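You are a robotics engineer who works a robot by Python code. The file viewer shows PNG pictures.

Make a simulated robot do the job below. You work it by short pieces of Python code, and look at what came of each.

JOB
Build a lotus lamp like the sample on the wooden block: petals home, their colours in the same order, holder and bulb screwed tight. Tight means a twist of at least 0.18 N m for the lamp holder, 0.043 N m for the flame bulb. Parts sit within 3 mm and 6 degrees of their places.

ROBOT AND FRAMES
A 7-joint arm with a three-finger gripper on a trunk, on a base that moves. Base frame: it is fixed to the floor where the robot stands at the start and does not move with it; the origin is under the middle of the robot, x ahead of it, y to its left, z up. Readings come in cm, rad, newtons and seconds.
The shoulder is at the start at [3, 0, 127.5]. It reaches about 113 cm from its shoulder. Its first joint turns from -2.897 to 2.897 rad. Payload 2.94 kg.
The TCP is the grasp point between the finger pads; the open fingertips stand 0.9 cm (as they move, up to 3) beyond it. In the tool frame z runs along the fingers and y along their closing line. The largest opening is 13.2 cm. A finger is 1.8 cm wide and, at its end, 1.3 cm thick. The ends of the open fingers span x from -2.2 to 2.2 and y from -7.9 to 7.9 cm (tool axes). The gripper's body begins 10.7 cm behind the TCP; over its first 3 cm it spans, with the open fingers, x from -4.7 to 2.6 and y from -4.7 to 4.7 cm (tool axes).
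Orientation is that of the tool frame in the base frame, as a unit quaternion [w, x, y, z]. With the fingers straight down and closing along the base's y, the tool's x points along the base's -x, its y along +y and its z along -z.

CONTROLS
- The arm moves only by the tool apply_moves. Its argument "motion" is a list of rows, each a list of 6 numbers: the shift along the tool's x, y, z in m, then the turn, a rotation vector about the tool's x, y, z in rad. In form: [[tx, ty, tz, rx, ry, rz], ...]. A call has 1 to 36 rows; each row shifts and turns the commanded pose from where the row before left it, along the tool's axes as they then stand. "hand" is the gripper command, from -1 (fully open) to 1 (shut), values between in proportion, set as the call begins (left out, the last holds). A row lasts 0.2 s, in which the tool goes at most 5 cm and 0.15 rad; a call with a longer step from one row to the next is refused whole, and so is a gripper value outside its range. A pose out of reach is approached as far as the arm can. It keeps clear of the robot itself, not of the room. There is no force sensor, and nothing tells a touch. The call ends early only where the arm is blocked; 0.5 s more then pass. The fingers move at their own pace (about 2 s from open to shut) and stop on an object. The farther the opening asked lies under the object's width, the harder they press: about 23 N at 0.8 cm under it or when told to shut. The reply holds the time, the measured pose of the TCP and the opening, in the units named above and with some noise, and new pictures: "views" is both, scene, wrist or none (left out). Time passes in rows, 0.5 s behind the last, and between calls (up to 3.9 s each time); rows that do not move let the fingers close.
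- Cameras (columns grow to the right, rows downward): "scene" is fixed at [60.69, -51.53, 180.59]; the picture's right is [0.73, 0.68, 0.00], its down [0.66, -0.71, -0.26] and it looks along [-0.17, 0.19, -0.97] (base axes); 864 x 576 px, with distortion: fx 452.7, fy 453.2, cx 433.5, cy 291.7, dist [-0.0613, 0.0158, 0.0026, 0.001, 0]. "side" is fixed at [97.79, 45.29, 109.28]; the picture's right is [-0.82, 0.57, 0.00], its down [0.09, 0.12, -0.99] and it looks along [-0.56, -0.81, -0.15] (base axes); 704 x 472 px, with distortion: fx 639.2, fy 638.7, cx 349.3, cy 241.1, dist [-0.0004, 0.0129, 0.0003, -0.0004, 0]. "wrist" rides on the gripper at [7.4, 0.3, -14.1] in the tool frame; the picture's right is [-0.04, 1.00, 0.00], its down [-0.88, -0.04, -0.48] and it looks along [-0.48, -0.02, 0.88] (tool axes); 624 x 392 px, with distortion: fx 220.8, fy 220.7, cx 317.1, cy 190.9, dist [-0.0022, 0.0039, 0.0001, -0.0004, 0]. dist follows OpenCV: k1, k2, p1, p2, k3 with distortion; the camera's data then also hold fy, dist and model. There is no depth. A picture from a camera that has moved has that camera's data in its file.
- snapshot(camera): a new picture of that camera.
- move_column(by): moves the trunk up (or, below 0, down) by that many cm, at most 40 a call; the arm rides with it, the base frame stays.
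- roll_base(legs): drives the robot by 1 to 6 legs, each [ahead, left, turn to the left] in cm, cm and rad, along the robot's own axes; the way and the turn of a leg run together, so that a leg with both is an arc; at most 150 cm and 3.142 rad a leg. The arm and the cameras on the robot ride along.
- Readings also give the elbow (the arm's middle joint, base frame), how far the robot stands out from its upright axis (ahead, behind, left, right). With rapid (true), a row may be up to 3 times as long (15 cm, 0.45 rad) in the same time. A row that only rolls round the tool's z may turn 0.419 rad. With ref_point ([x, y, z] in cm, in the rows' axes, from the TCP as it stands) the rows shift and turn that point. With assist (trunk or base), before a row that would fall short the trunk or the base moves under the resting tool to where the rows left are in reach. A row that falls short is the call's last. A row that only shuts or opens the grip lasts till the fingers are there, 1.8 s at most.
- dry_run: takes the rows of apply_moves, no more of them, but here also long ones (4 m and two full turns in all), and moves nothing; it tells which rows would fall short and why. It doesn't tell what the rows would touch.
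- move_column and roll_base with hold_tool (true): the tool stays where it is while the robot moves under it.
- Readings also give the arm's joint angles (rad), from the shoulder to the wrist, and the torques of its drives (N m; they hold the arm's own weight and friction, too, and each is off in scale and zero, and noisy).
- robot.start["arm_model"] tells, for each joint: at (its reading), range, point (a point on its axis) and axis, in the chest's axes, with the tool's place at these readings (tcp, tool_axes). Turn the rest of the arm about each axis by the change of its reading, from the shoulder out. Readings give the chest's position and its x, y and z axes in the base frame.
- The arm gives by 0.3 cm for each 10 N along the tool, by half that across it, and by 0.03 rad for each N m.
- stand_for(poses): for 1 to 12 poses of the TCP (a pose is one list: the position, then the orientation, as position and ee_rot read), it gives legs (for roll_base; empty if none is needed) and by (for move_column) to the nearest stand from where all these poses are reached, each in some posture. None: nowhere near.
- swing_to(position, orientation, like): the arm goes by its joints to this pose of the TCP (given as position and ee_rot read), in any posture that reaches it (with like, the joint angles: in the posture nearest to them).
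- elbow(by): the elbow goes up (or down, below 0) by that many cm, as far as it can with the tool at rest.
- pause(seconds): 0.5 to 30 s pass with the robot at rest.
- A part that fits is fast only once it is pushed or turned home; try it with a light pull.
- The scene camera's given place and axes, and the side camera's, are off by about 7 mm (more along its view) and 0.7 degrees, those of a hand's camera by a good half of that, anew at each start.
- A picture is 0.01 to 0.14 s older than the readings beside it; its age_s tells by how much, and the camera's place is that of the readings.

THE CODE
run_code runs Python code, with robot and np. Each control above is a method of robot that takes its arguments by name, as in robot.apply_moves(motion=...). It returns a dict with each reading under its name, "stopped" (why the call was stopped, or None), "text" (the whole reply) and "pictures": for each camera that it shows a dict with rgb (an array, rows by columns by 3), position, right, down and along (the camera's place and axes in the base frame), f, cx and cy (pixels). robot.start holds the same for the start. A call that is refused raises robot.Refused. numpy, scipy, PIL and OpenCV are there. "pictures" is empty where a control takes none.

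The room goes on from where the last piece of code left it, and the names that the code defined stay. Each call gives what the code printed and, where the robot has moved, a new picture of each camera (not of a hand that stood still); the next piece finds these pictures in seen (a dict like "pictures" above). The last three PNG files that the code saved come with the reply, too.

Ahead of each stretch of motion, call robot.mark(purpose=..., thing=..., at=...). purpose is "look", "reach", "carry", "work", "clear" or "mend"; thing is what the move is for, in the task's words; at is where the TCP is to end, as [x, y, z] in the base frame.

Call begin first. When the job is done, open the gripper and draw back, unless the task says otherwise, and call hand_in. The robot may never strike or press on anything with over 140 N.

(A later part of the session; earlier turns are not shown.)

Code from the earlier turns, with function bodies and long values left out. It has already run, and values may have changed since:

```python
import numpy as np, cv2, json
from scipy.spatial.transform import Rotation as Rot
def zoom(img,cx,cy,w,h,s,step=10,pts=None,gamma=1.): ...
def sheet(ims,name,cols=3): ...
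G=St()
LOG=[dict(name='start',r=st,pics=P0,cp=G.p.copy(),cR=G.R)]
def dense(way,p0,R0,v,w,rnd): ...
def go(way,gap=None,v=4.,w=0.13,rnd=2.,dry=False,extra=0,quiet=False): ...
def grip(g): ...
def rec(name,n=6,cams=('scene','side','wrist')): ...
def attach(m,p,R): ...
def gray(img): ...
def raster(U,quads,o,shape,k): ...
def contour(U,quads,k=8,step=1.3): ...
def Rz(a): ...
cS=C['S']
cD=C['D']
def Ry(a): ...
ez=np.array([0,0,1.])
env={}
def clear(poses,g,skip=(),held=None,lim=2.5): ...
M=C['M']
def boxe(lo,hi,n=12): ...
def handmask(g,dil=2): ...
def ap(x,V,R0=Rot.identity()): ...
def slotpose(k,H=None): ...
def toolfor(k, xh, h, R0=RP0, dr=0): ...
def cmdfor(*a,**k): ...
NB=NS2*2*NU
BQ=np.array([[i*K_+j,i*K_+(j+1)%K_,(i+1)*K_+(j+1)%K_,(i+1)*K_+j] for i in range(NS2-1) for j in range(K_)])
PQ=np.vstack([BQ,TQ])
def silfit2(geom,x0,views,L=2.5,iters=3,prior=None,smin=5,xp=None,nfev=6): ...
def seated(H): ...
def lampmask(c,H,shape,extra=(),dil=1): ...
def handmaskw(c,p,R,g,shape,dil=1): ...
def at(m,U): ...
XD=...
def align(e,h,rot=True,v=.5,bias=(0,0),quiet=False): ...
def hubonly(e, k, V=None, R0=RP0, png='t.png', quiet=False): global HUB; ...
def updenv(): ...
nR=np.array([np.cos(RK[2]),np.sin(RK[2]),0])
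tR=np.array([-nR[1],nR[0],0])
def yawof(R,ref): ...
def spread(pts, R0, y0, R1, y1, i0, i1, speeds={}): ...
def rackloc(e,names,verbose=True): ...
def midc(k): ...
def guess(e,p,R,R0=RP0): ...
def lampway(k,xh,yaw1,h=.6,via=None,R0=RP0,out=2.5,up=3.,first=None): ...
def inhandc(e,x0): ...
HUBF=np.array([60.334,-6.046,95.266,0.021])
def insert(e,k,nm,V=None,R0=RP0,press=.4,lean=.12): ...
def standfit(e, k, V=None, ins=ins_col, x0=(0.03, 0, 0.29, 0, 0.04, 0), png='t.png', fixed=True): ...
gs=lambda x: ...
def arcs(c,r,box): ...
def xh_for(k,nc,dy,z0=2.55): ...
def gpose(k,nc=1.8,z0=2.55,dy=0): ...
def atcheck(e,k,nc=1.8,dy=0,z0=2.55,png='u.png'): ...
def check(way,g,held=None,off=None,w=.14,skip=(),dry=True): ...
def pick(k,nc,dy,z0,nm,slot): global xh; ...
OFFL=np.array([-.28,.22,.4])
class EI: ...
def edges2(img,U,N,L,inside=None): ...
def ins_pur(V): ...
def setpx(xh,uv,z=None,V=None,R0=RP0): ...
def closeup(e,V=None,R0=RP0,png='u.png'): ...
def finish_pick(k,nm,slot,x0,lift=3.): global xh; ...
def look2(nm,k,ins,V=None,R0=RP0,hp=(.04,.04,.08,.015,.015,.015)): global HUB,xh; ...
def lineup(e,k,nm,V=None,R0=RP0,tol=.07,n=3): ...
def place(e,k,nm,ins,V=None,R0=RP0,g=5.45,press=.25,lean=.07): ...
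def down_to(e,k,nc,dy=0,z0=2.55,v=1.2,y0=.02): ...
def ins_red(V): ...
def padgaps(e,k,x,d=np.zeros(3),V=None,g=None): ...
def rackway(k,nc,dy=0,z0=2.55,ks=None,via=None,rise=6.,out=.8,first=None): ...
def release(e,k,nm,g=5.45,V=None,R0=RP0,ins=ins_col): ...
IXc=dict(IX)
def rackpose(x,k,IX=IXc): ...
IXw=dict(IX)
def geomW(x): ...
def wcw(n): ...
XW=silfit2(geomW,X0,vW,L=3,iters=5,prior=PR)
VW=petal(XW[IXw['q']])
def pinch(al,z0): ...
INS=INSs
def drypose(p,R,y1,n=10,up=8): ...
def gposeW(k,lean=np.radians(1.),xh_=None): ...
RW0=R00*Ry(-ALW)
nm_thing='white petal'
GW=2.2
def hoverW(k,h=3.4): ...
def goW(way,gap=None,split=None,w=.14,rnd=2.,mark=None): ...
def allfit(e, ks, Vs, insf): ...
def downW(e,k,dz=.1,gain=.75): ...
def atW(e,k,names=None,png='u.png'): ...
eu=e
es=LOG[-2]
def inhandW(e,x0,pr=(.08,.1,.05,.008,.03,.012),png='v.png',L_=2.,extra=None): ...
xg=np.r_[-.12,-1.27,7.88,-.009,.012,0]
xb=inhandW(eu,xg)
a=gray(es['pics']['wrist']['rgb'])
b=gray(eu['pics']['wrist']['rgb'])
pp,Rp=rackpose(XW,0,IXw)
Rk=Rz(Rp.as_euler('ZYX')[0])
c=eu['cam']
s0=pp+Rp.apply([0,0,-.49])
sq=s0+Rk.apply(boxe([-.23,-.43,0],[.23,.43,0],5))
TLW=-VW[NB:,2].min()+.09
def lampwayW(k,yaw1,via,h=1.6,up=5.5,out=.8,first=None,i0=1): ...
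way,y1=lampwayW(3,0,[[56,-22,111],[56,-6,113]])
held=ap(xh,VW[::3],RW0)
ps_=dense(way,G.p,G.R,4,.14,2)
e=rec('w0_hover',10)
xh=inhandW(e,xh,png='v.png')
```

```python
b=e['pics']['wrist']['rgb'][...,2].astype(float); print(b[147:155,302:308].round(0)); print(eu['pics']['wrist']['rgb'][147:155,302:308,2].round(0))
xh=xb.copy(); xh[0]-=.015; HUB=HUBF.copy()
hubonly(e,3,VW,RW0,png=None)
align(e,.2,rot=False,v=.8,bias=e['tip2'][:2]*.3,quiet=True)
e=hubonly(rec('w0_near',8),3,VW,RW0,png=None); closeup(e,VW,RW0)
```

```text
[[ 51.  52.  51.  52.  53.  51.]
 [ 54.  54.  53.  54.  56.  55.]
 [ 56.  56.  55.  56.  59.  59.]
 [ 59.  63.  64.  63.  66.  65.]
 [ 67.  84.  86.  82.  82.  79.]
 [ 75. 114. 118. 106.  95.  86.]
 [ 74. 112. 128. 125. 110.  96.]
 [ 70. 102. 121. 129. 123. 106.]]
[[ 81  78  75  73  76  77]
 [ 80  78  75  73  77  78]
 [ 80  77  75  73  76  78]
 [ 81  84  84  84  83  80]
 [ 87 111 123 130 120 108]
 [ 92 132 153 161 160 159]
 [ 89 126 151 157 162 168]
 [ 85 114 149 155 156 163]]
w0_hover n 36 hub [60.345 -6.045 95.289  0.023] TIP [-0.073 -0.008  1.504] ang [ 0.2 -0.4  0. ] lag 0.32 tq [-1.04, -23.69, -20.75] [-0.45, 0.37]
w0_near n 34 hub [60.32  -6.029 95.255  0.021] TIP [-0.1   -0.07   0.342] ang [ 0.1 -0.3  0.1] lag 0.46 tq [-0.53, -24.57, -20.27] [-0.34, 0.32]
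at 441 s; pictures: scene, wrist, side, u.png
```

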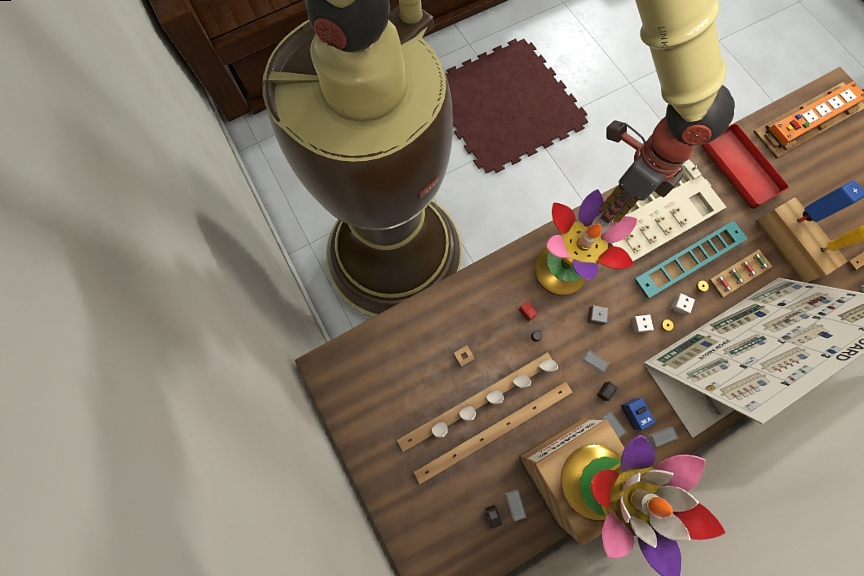

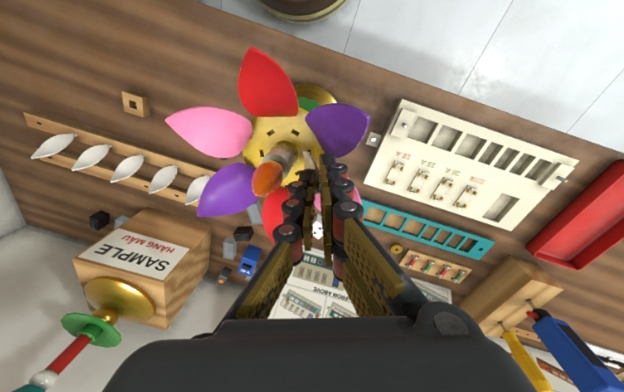

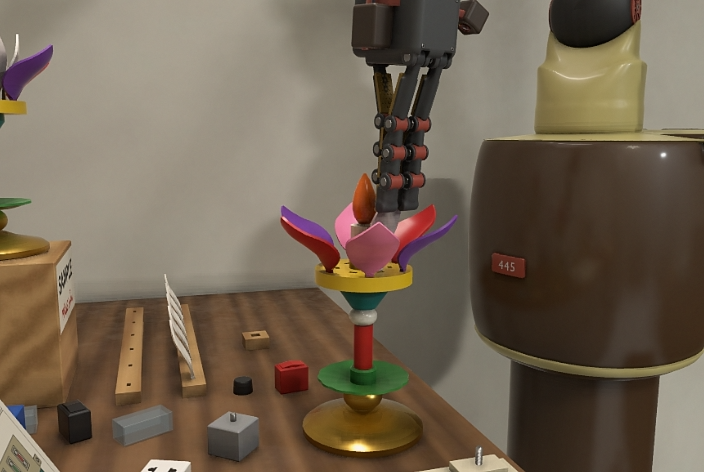

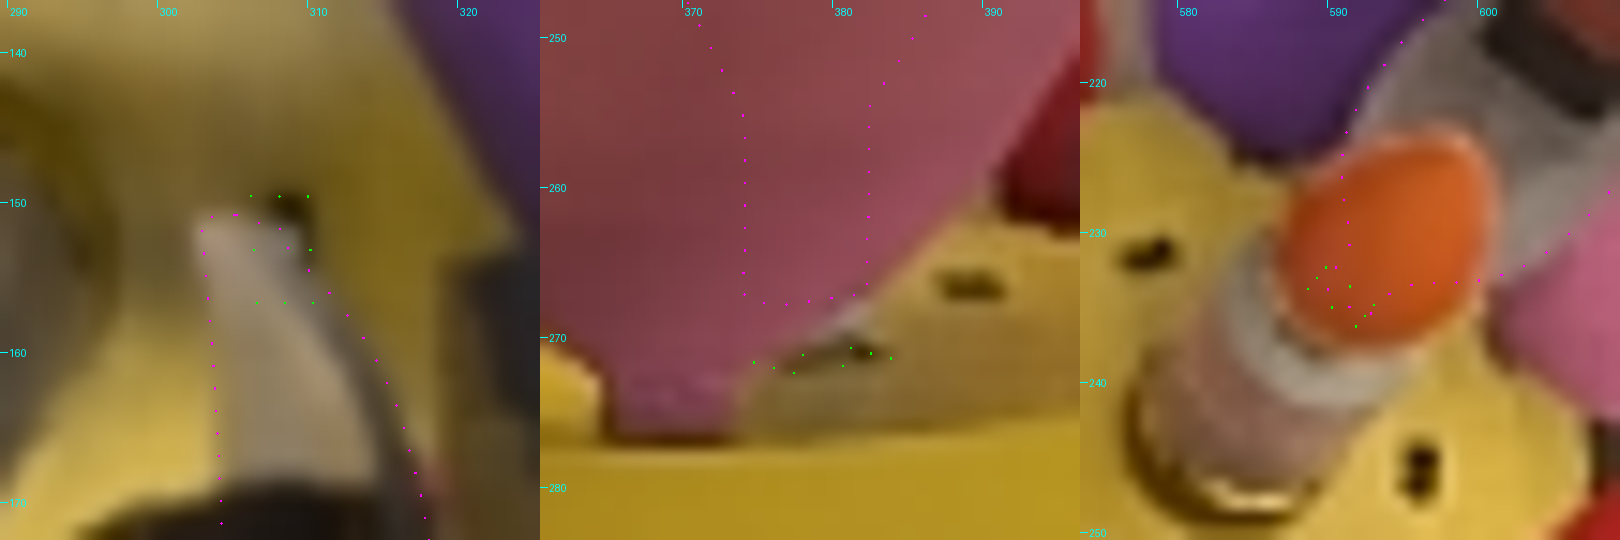

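```python
align(e,.2,rot=False,v=.5,bias=e['tip2'][:2]*.15,quiet=True)
e=hubonly(rec('w0_near2',8),3,VW,RW0,png=None); closeup(e,VW,RW0)
if np.abs(e['tip2'][:2]).max()<.07:
    e,ok=insert(e,3,'w0',VW,RW0,press=.25,lean=0.); print(ok)
```

```text
w0_near2 n 37 hub [60.304 -6.012 95.278  0.022] TIP [-0.019  0.034  0.174] ang [ 0.1 -0.3  0.1] lag 0.43 tq [-1.01, -24.68, -20.3] [-0.4, 0.4]
w0_in n 37 hub [60.314 -6.027 95.266  0.018] TIP [ 0.054  0.025 -0.439] ang [ 0.2 -0.3  0.2] lag 0.41 tq [-1.4, -24.77, -20.61] [-0.32, 0.1]
w0_home n 38 hub [60.325 -6.03  95.27   0.02 ] TIP [ 0.112  0.012 -0.906] ang [ 0.2 -0.2  0.1] lag 0.83 tq [1.22, -20.38, -17.05] [-0.63, -0.32]
True
at 444 s; pictures: scene, wrist, side, u.png, t.png
```

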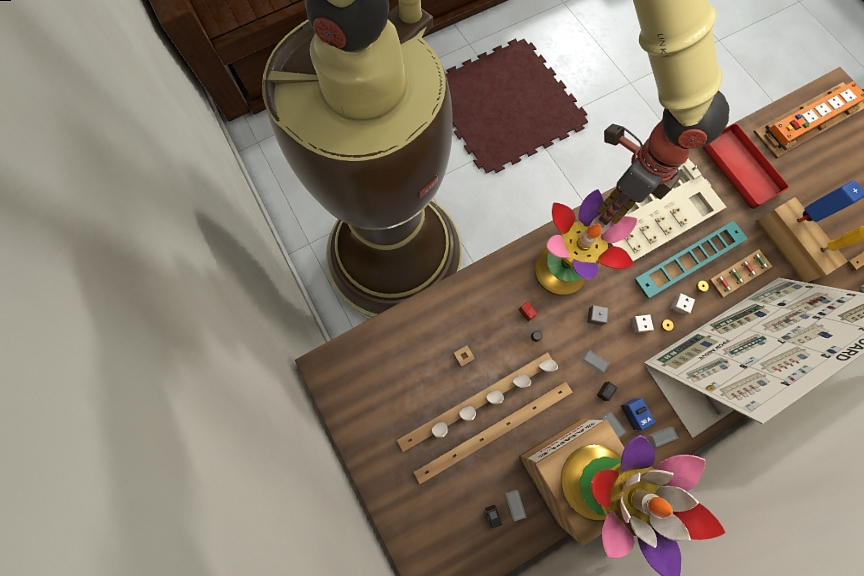

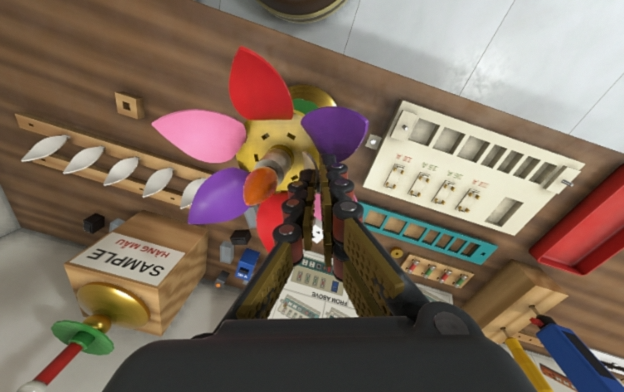

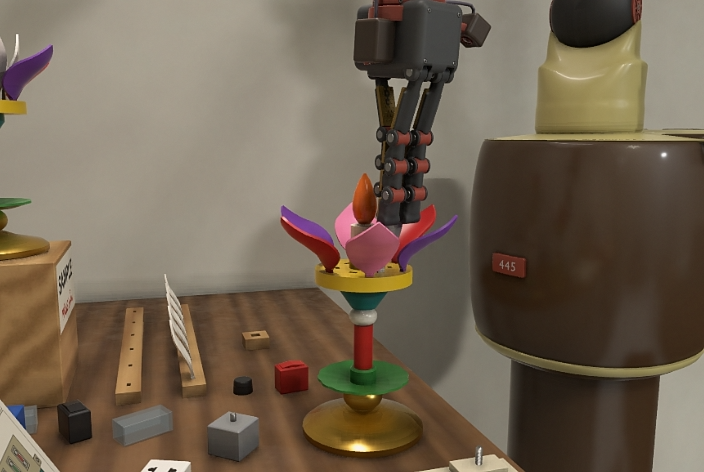

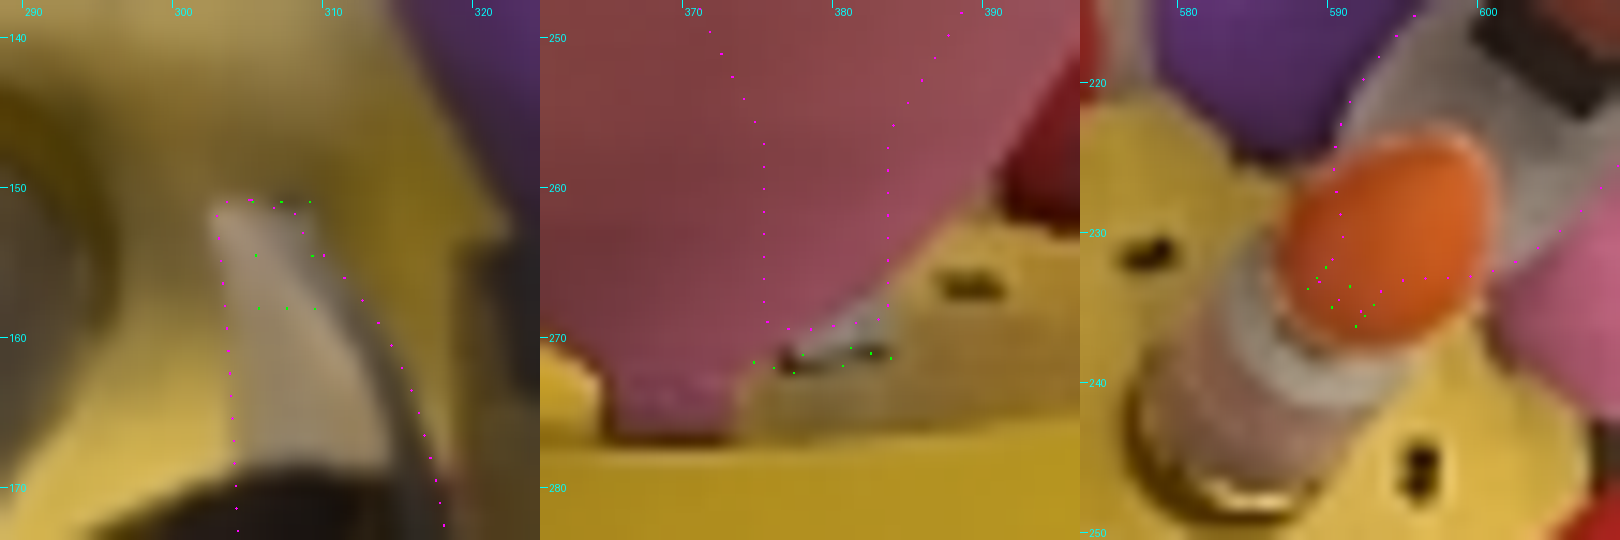

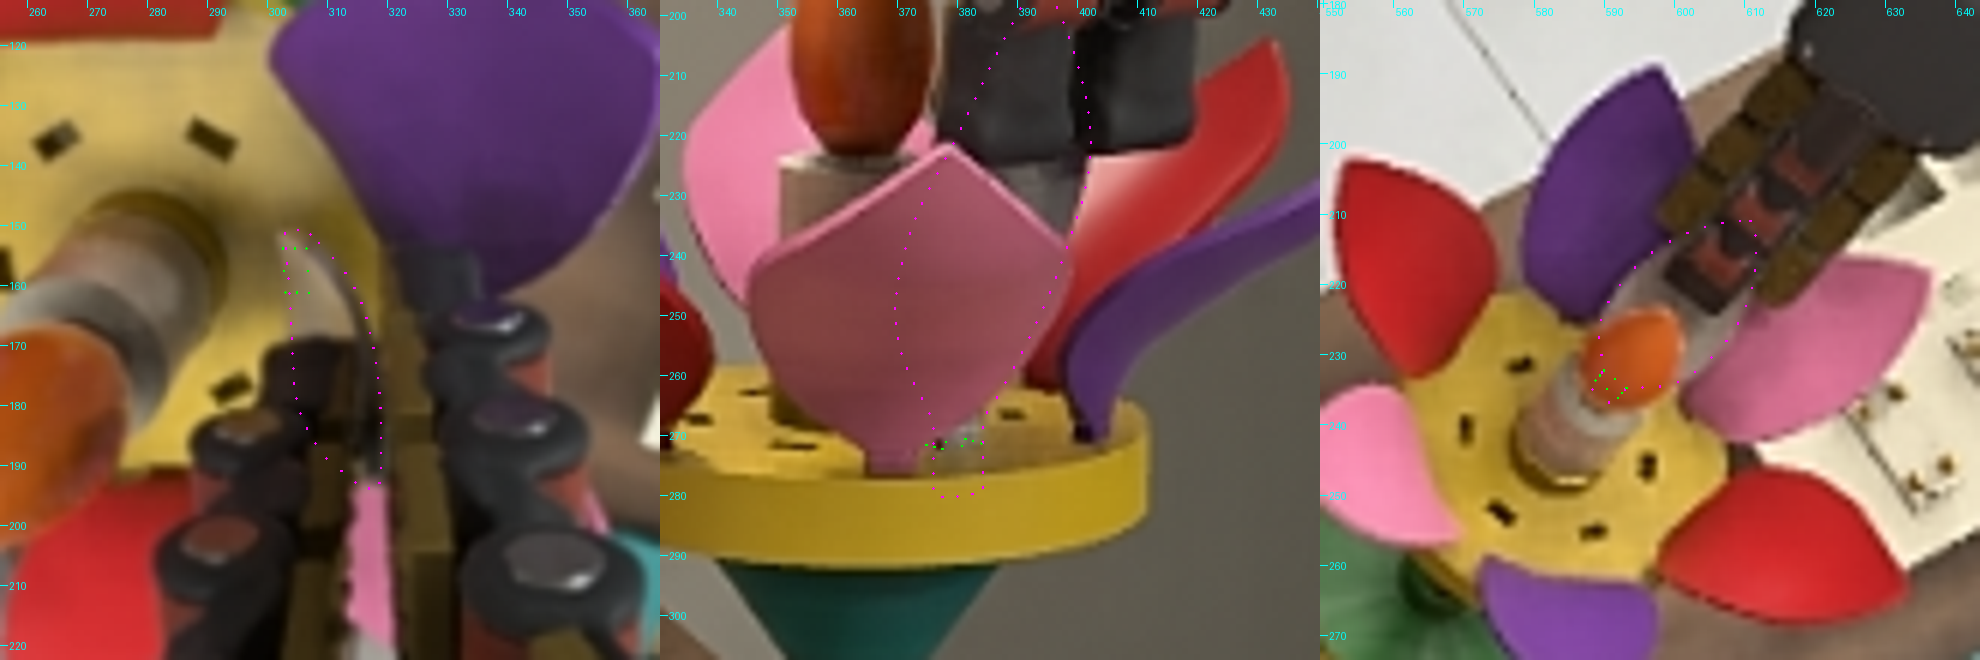

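```python
print('rack root heights: coloured',XD[IXc['rk']][5],'white',XW[IXw['rk']][5],'root now',e['root'], IXw.keys())
def releaseW(e,k,nm,g=2.2):
    ps,Rs=slotpose(k); p=G.p.copy(); p[2]=G.p[2]+max(e['lag']-e['lag0']-.08,0); p+=Rs.apply([0,-e['tip2'][1]*.5,0])
    go([(p,None,.5)],rnd=.5,quiet=True)
    robot.mark(purpose='clear',thing=nm_thing,at=list((G.p+ez*5).round(1)))
    grip(g); e=hubonly(rec(nm+'_rel',8),k,VW,RW0,png=None); return e
e=releaseW(e,3,'w0')
def standW(e,k,x0=(0.03,0,.36,0,.06,0),png='t.png',L=2.):
    p,R=e['T']; g=e['r']['finger_gap']; H=e['hub']; ps,Rs=slotpose(k,H); c=attach(M,p,R); Wi=e['pics']['wrist']['rgb']; V=VW
    ps2,Rs2=slotpose(k,HUBF); gf=lambda x:[(ps+Rs.apply(ap(x,V)),PQ),(ps2+Rs2.apply(ap(x,V)),PQ)]
    kf=lambda m:(lambda Cn,idx:(idx<NB)&(at(m,Cn)==0)); vs=[]
    for c_,n,gi,H_ in((c,'wrist',0,H),(cD,'side',1,HUBF),(cS,'scene',1,HUBF)):
        img=e['pics'][n]['rgb']; own=gf(np.array(x0))[gi][0]; d0=np.linalg.norm(own.mean(0)-c_.C)
        m=handmask(g,1) if n=='wrist' else handmaskw(c_,p,R,g,img.shape,0)
        for j,t in zip(INS,seated(H_)):
            if j!=k and (np.linalg.norm(t[0].mean(0)-c_.C)<d0+(.3 if j%2==0 else 9)): m=m|cv2.dilate(raster(c_.proj(t[0]),PQ,np.zeros(2),img.shape[:2],1),np.ones((3,3),np.uint8))
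        if (ps2-HUBF[:3])[:2]@(c_.C-HUBF[:3])[:2]<0: m=m|lampmask(c_,H_,img.shape)
        vs.append((c_,img,gi,None,kf(m)))
    x=silfit2(gf,np.array(x0,float),vs,L=L,iters=4,prior=np.array([.02,.03,.2,.03,.04,.03]))
    print('  stands: root',x[:3].round(2),'ang',np.degrees(x[3:]).round(1),[(len(r),float(np.median(abs(r)).round(2)) if len(r) else 0) for r in silfit2.res],'sd',silfit2.sd[2].round(2),np.degrees(silfit2.sd[3:]).round(1))
    if png:
        gm=gf(x); ims=[]
        for c_,n,wd,gi in[(c,'wrist',66,0),(cD,'side',94,1),(cS,'scene',55,1)]:
            u=c_.proj(gm[gi][0][:NB].mean(0)); ims.append(zoom(e['pics'][n]['rgb'],u[0],u[1],wd,wd,660/wd,pts=[contour(c_.proj(gm[gi][0][:NB]),BQ,step=2.)[0]],gamma=.8))
        sheet(ims,png)
    return x
xs=standW(e,3); print(padgaps(e,3,xs,V=VW))
```

```text
rack root heights: coloured 0.42555699924186374 white 0.4872628914192578 root now [0.107 0.008 0.367] dict_keys(['q', 'sc', 'sd', 'rk', 'rd', 'r0', 'r1', 'r2', 'r3', 'r4', 'r5', 'cp1_pre', 'cp1_up', 'cp2_pre', 'cp2_up', 'cp3_pre', 'cp3_up', 'cp4_at', 'cp4_up', 'cp5_pre', 'cp5_up', 'cp6_pre', 'cp6_up', 'cp5_hover', 'cp2_hover', 'crolled'])
t 445.7 pos [60.12, -1.37, 103.34] err [-0.318  0.079  0.488] rot [-0.003  0.009 -0.004] gap 2.22 
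w0_rel n 32 hub [60.33  -6.038 95.242  0.02 ] TIP [ 0.056  0.051 -0.975] ang [ 0.3 -0.2  0.1] lag 0.44 tq [-0.62, -25.01, -20.71] [-0.34, 0.3]
  stands: root [ 0.02 -0.04  0.38] ang [-0.4  3.6  0.1] [(45, 0.11), (7, 0.15), (14, 0.07)] sd 0.03 [0.2 0.1 0.3]
(np.float64(1.23), np.float64(0.58))
at 446 s; pictures: scene, wrist, side, t.png
```

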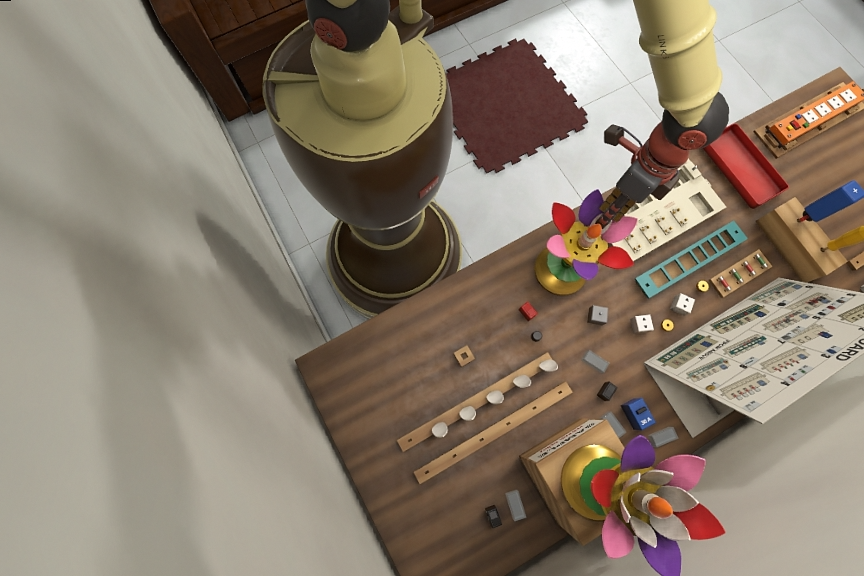

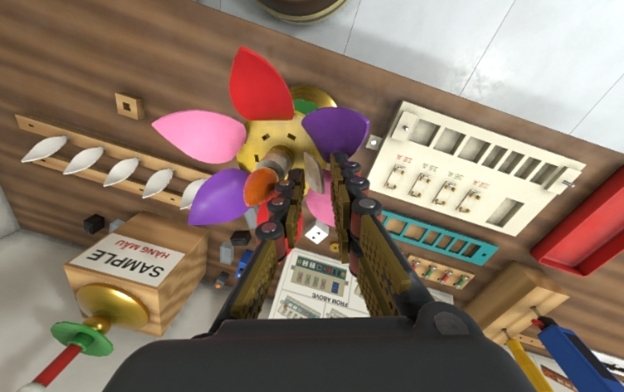

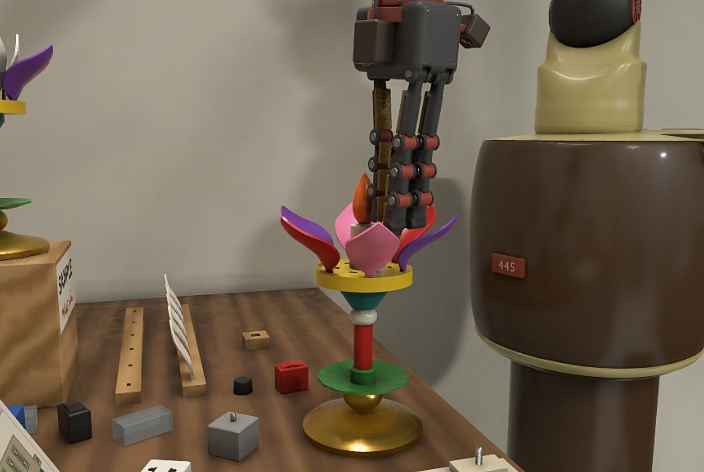

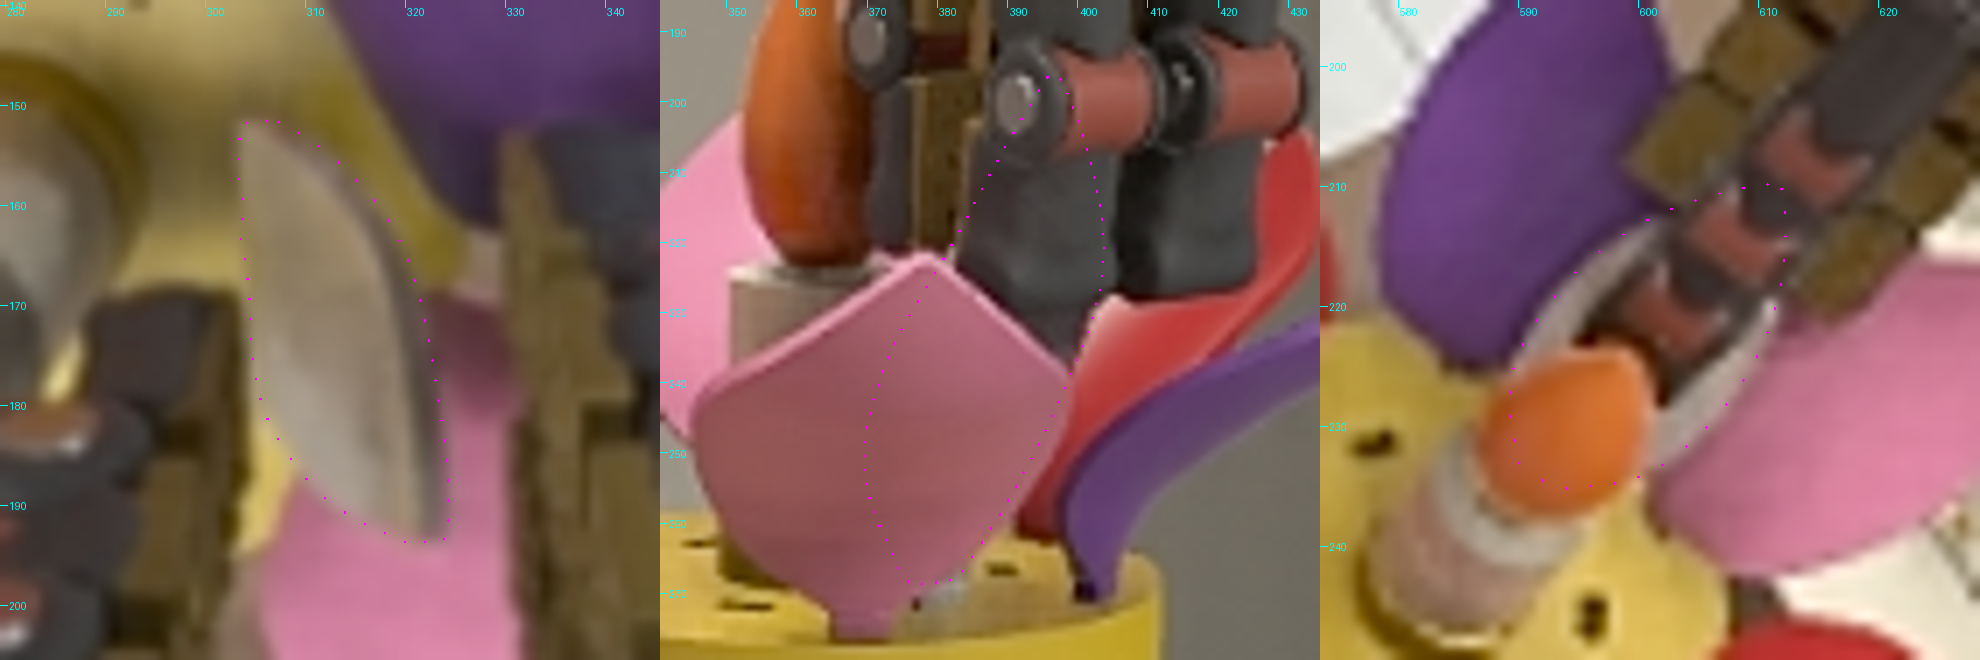

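```python
def seatW(k): INS[k]=np.array([.035,0,.36])+Ry(.063).apply(VW)
seatW(3); HUB=HUBF.copy(); updenv()
XHW=np.array([-.05,-1.23,7.87,0,.002,0]); OFFR=np.array([-.15,.40,.24])
def rackwayW(k,ks,via):
    ph,Rh=hoverW(k); y1=yawof(Rh,-107); er=slotpose(ks)[1].apply([1,0,0]); up=-G.R.apply([0,0,1])
    pts=[G.p.copy(),G.p+up*3.2+er*.15,G.p+up*6.8+er*.3]+[np.array(v,float) for v in via]+[ph+ez*7+tR*3-nR*1.5,ph+ez*1.6+nR*.2,ph]; n=len(pts)
    return spread(pts,G.R,G.yaw,Rh,y1,2,n-3,{1:1.3,2:2.5,n-2:3.,n-1:1.2}),y1
def pickW(k,slot,nm):
    global xh
    names=['w%d'%j for j in (k,k+1,k+2) if j<6][:2]
    e=rec(nm+'_pre',8); rackloc(e,names); pt,Rt=e['T']; d=Rt.inv().apply(gposeW(k)[0]-pt)
    if np.abs(d[:2]).max()>.6 or len(silfit2.res[0])<40: print('CHECK',d); atW(e,k,names); return e,False
    downW(e,k); e=rec(nm+'_at',8); d=atW(e,k,names)
    if abs(d[0])>.2 or abs(d[1])>.2 or abs(d[2])>.25: print('OFF'); return e,False
    return closeW(e,k,slot,nm)
def closeW(e,k,slot,nm):
    global xh
    x0=guess(e,*rackpose(XW,k,IXw),R0=RW0); print('before closing',x0[:3].round(3),np.degrees(x0[3:]).round(1))
    grip(0.); xg=np.r_[x0[0],XHW[1]-.02,x0[2],x0[3],XHW[4],0]
    xs=inhandW(rec(nm+'_shut',8),xg,png=None)
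    robot.mark(purpose='carry',thing=nm_thing,at=list(toolfor(slot,xs,.36,RW0)[0].round(1)))
    go([(G.p+ez*1.1,None,.7),(G.p+ez*3,None,1.8)],rnd=1.); env.pop('w%d'%k)
    e=rec(nm+'_up',10); xh=inhandW(e,np.r_[xs[:4],XHW[4],0]); return e,True
way,y1=rackwayW(1,3,[[58,-22,109]])
ps_=dense(way,G.p,G.R,4,.14,2); clear([(p+OFFL,R) for p,R in ps_],GW); print(len(ps_),y1)
goW(way,split=7,mark=dict(purpose='reach',thing='white petal',at=list(gposeW(1)[0].round(1)))); G.yaw=y1
e,ok=pickW(1,5,'w1')
```

```text
clear: s3/pair 0.63@0, s2/pair 1.04@0, lamp/single 1.04@0, s4/pair 1.06@0, s3/single 1.12@0, w1/pair 1.16@23, lamp/pair 1.66@6, w1/single 1.79@23
24 -107.86273247316366
t 452.9 pos [65.18, -53.53, 90.74] err [-0.228  0.108  0.341] rot [ 0.002  0.002 -0.006] gap 2.22 
rackloc [(59, 0.11), (68, 0.1)] true-cmd [-0.189  0.244  0.356] [ 0.003 -0.001  0.005] dprior [ 0.029  0.136  0.031 -0.    -0.002  0.001]
to grasp (tool) [ 0.15 -0.03  3.52]
t 454.2 pos [64.67, -53.08, 87.16] err [-0.37   0.315  0.352] rot [ 0.004  0.003 -0.006] gap 2.22 
rackloc [(57, 0.13), (84, 0.09)] true-cmd [-0.239  0.38   0.391] [0.005 0.002 0.004] dprior [ 0.057  0.084  0.051  0.    -0.    -0.001]
grasp offset (tool) [-0.08   0.092 -0.076] ang [ 0.1 -0.2  0.2]
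before closing [-0.141 -1.108  7.788] [-0.2  3.1 -0.1]
t 455.1 pos [64.69, -53.09, 87.19] err [-0.35   0.305  0.382] rot [ 0.006  0.004 -0.006] gap 0.39 
in hand [-0.183 -1.066  7.812] [-0.9 -1.2  0.4] 27 0.09 tab tip [-0.202 -0.922  8.983]
t 456.4 pos [64.79, -53.24, 90.01] err [-0.25   0.155  0.202] rot [ 0.006  0.004 -0.006] gap 0.39 
in hand [-0.122 -0.974  7.827] [-0.2 -2.4 -0.1] 25 0.09 tab tip [-0.126 -0.806  8.995]
at 456 s; pictures: scene, wrist, side, u.png, v.png
```

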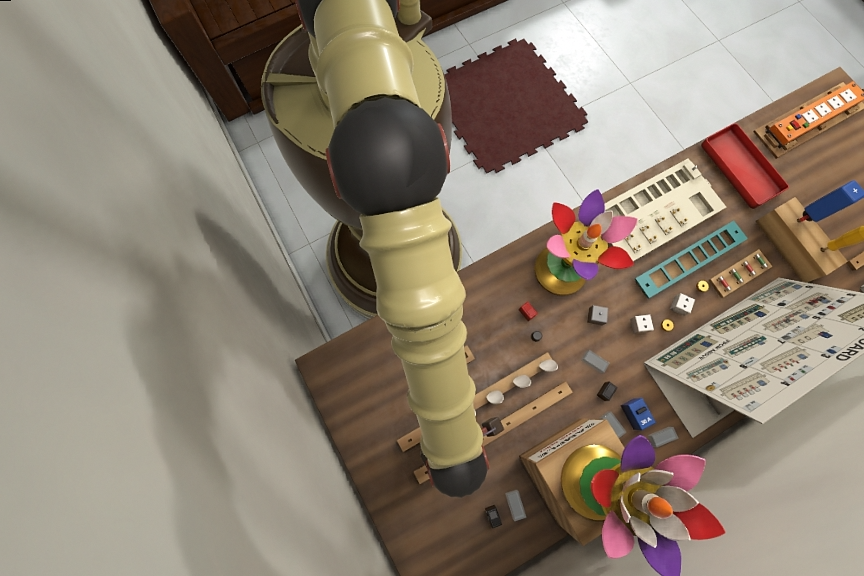

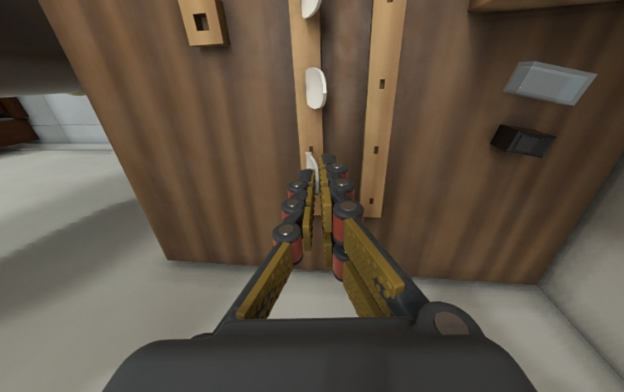

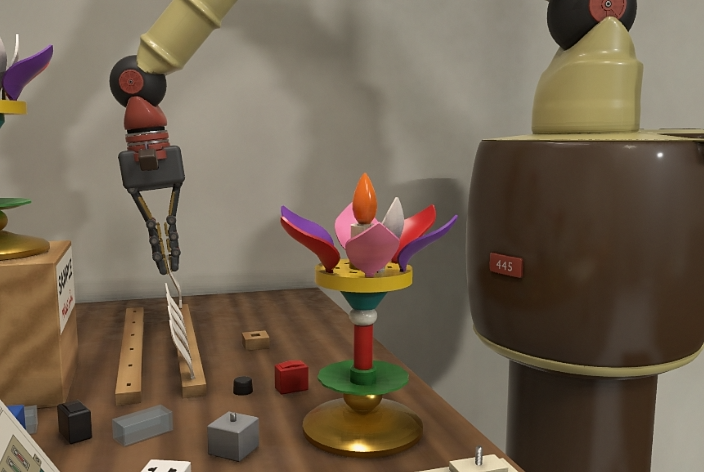

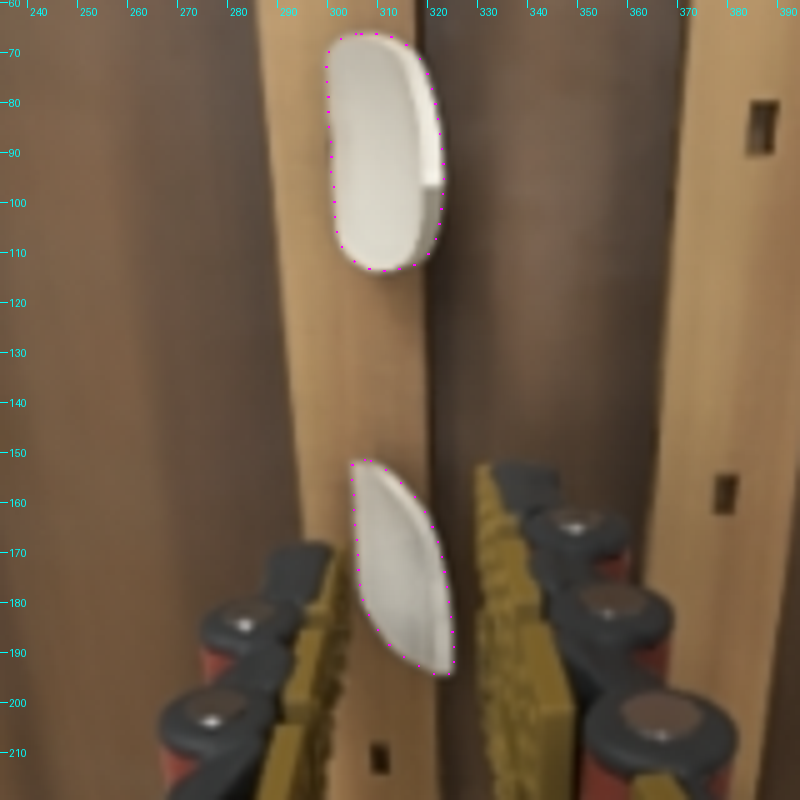

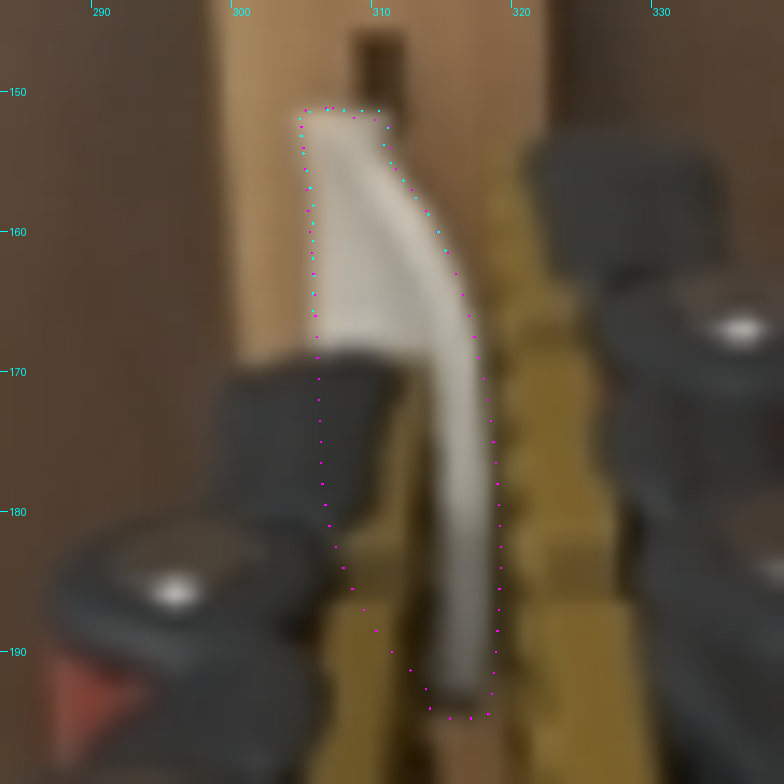

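```python
eu=e
def pivotx(x,droll,dpitch):
    # turn the petal about the pinch
    c=np.array([x[0],0,1.9]); R1=RW0*Rot.from_rotvec(x[3:]); R2=R1*Rot.from_rotvec([droll,dpitch,0]); d=R2*R1.inv()
    return np.r_[c+d.apply(x[:3]-c),(RW0.inv()*R2).as_rotvec()]
def blueedges(e):
    b=e['pics']['wrist']['rgb'][...,2].astype(float); u0=M.proj(ap(xh,np.array([[0,.4,1.2]]),RW0))[0][0]
    def cross(v,lo,hi):
        g=np.diff(v); i=lo+np.argmax(g[lo:hi]); w=np.clip(g[i-1:i+2],0,None); return i+.5+(w[2]-w[0])/w.sum(),w.sum()
    left=[cross(b[v-1:v+2].mean(0),300,309) for v in (154,157,160,163,165)]; ul=int(round(np.median([l[0] for l in left[:2]])))
    top=cross(b[:,ul+1:ul+3].mean(1),148,155)
    return np.array([l[0] for l in left]),top[0],np.round([l[1] for l in left]+[top[1]])
def recheck(e,eu):
    a=blueedges(eu); b=blueedges(e); du=np.median(b[0]-a[0]); dv=b[1]-a[1]; print('edge shift since lift: u',(b[0]-a[0]).round(2),'v %.2f'%dv,b[2])
    return du,dv
HUB=HUBF.copy(); updenv()
way,y1=lampwayW(5,60,[[57,-24,110],[54.5,-9,113]])
ps_=dense(way,G.p,G.R,4,.14,2); clear([(p+OFFL,R) for p,R in ps_],.3,held=ap(xh,VW[::3],RW0)); print(len(ps_),y1)
goW(way); G.yaw=y1
e=rec('w1_hover',10); du,dv=recheck(e,eu)
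hubonly(e,5,VW,RW0,png='t.png'); closeup(e,VW,RW0)
```

```text
clear: lamp/held 1.11@27, s3/held 1.34@28, s6/held 1.66@28, s4/held 1.71@28, lamp/single 1.96@28
29 61.338620709562655
t 463.5 pos [56.27, -4.19, 105.9] err [-0.123 -0.135  0.551] rot [-0.01   0.001 -0.   ] gap 0.39 
edge shift since lift: u [-0.01  0.52  0.67  0.71  0.68] v 2.35 [75. 77. 72. 70. 71. 65.]
w1_hover n 31 hub [60.273 -6.004 95.356  0.019] TIP [-0.165  0.238  1.542] ang [-0.  -0.6  0.1] lag 0.36 tq [-1.3, -20.42, -18.9] [-0.38, 0.18]
at 463 s; pictures: scene, wrist, side, t.png, u.png
```

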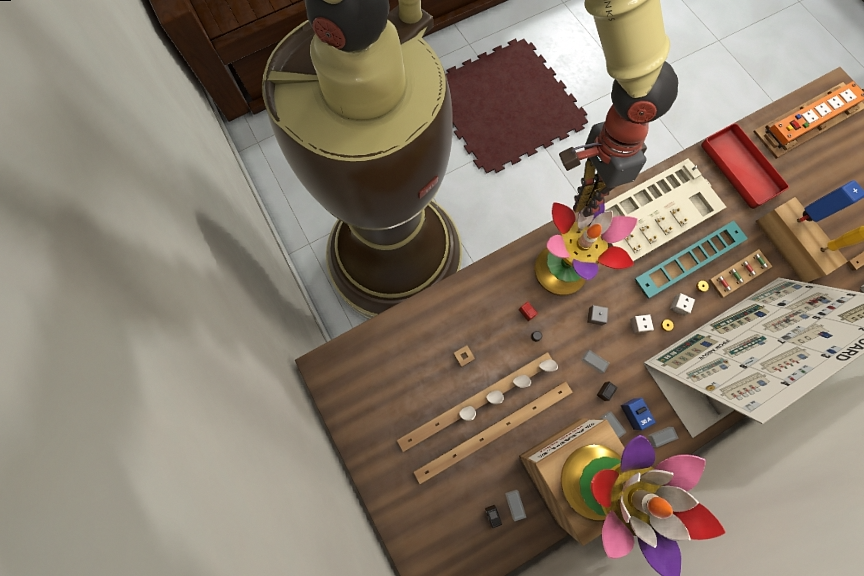

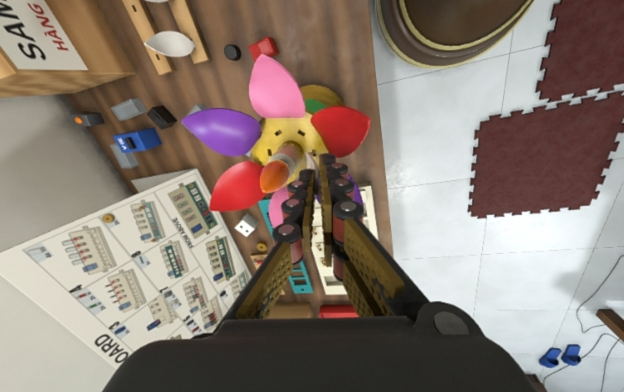

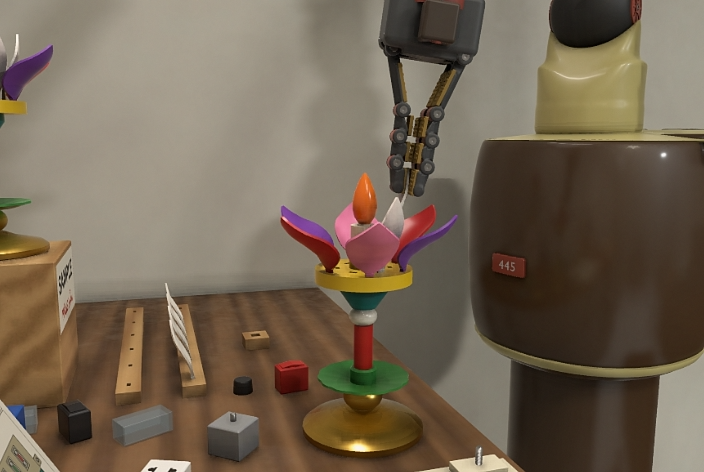

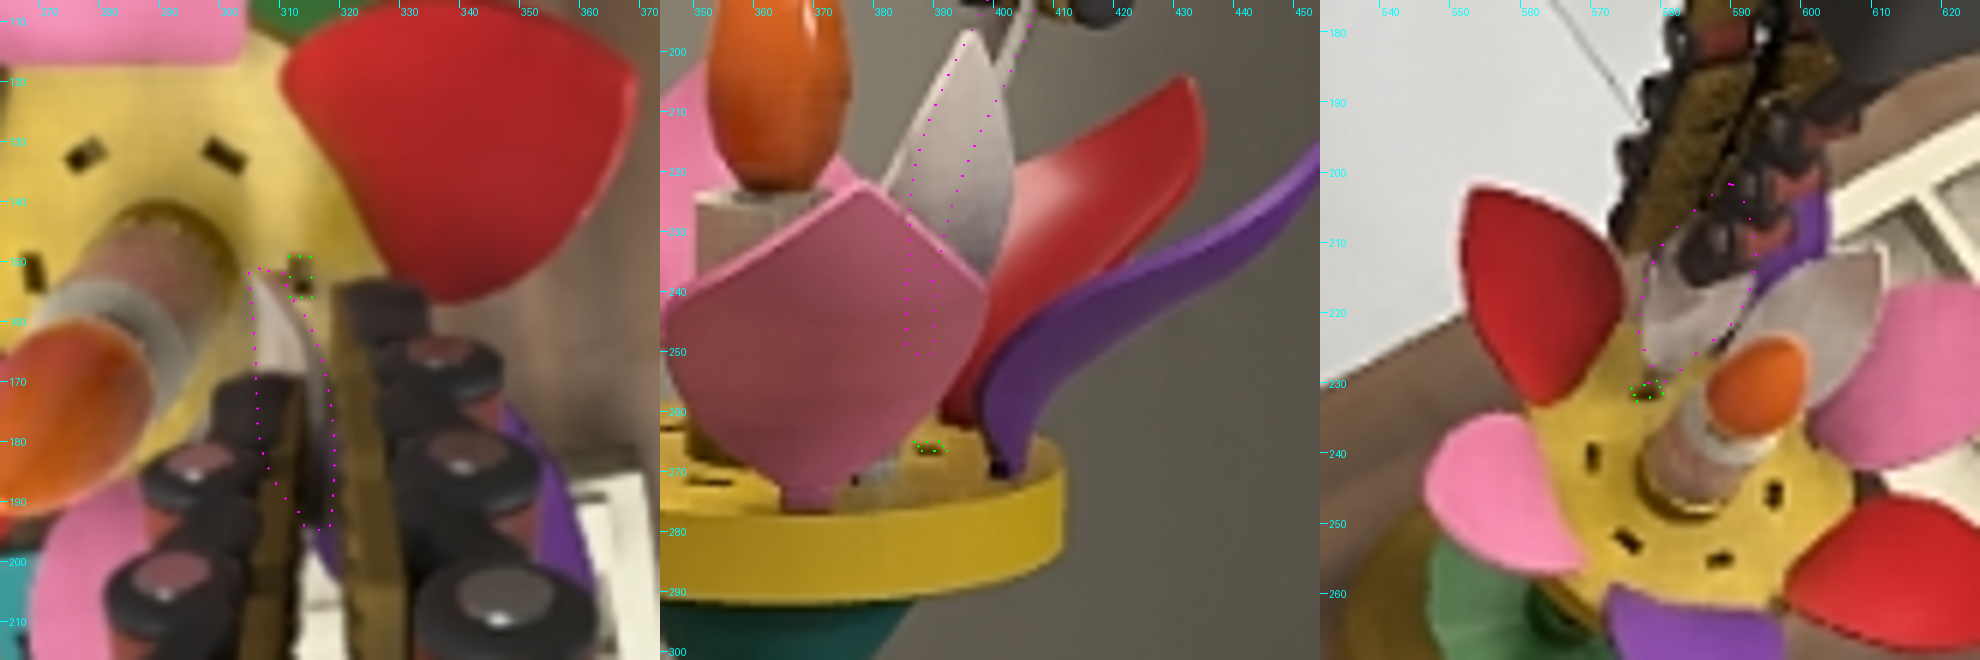

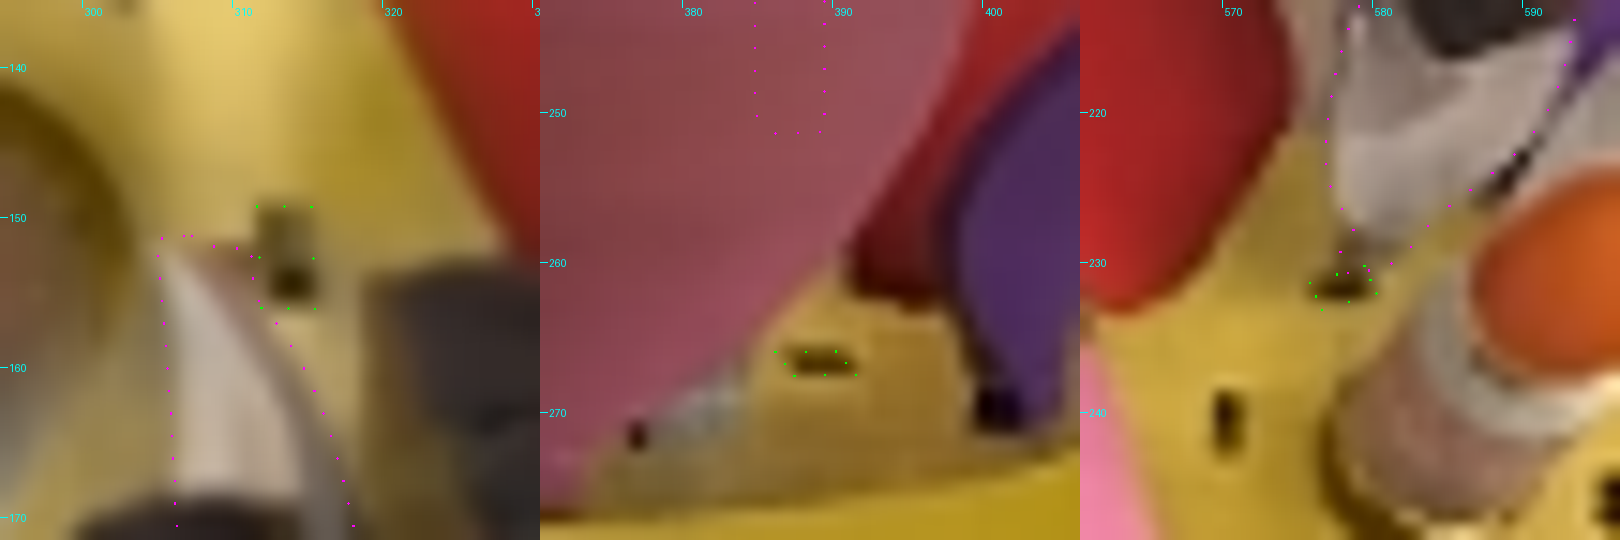

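```python
align(e,.2,rot=False,v=.8,bias=e['tip2'][:2]*.25,quiet=True)
e=hubonly(rec('w1_near',8),5,VW,RW0,png=None); closeup(e,VW,RW0)
```

```text
w1_near n 29 hub [60.263 -5.974 95.298  0.017] TIP [0.025 0.058 0.333] ang [ 0.  -0.5  0.2] lag 0.49 tq [-0.85, -20.79, -19.05] [-0.38, -0.07]
at 464 s; pictures: scene, wrist, side, u.png
```

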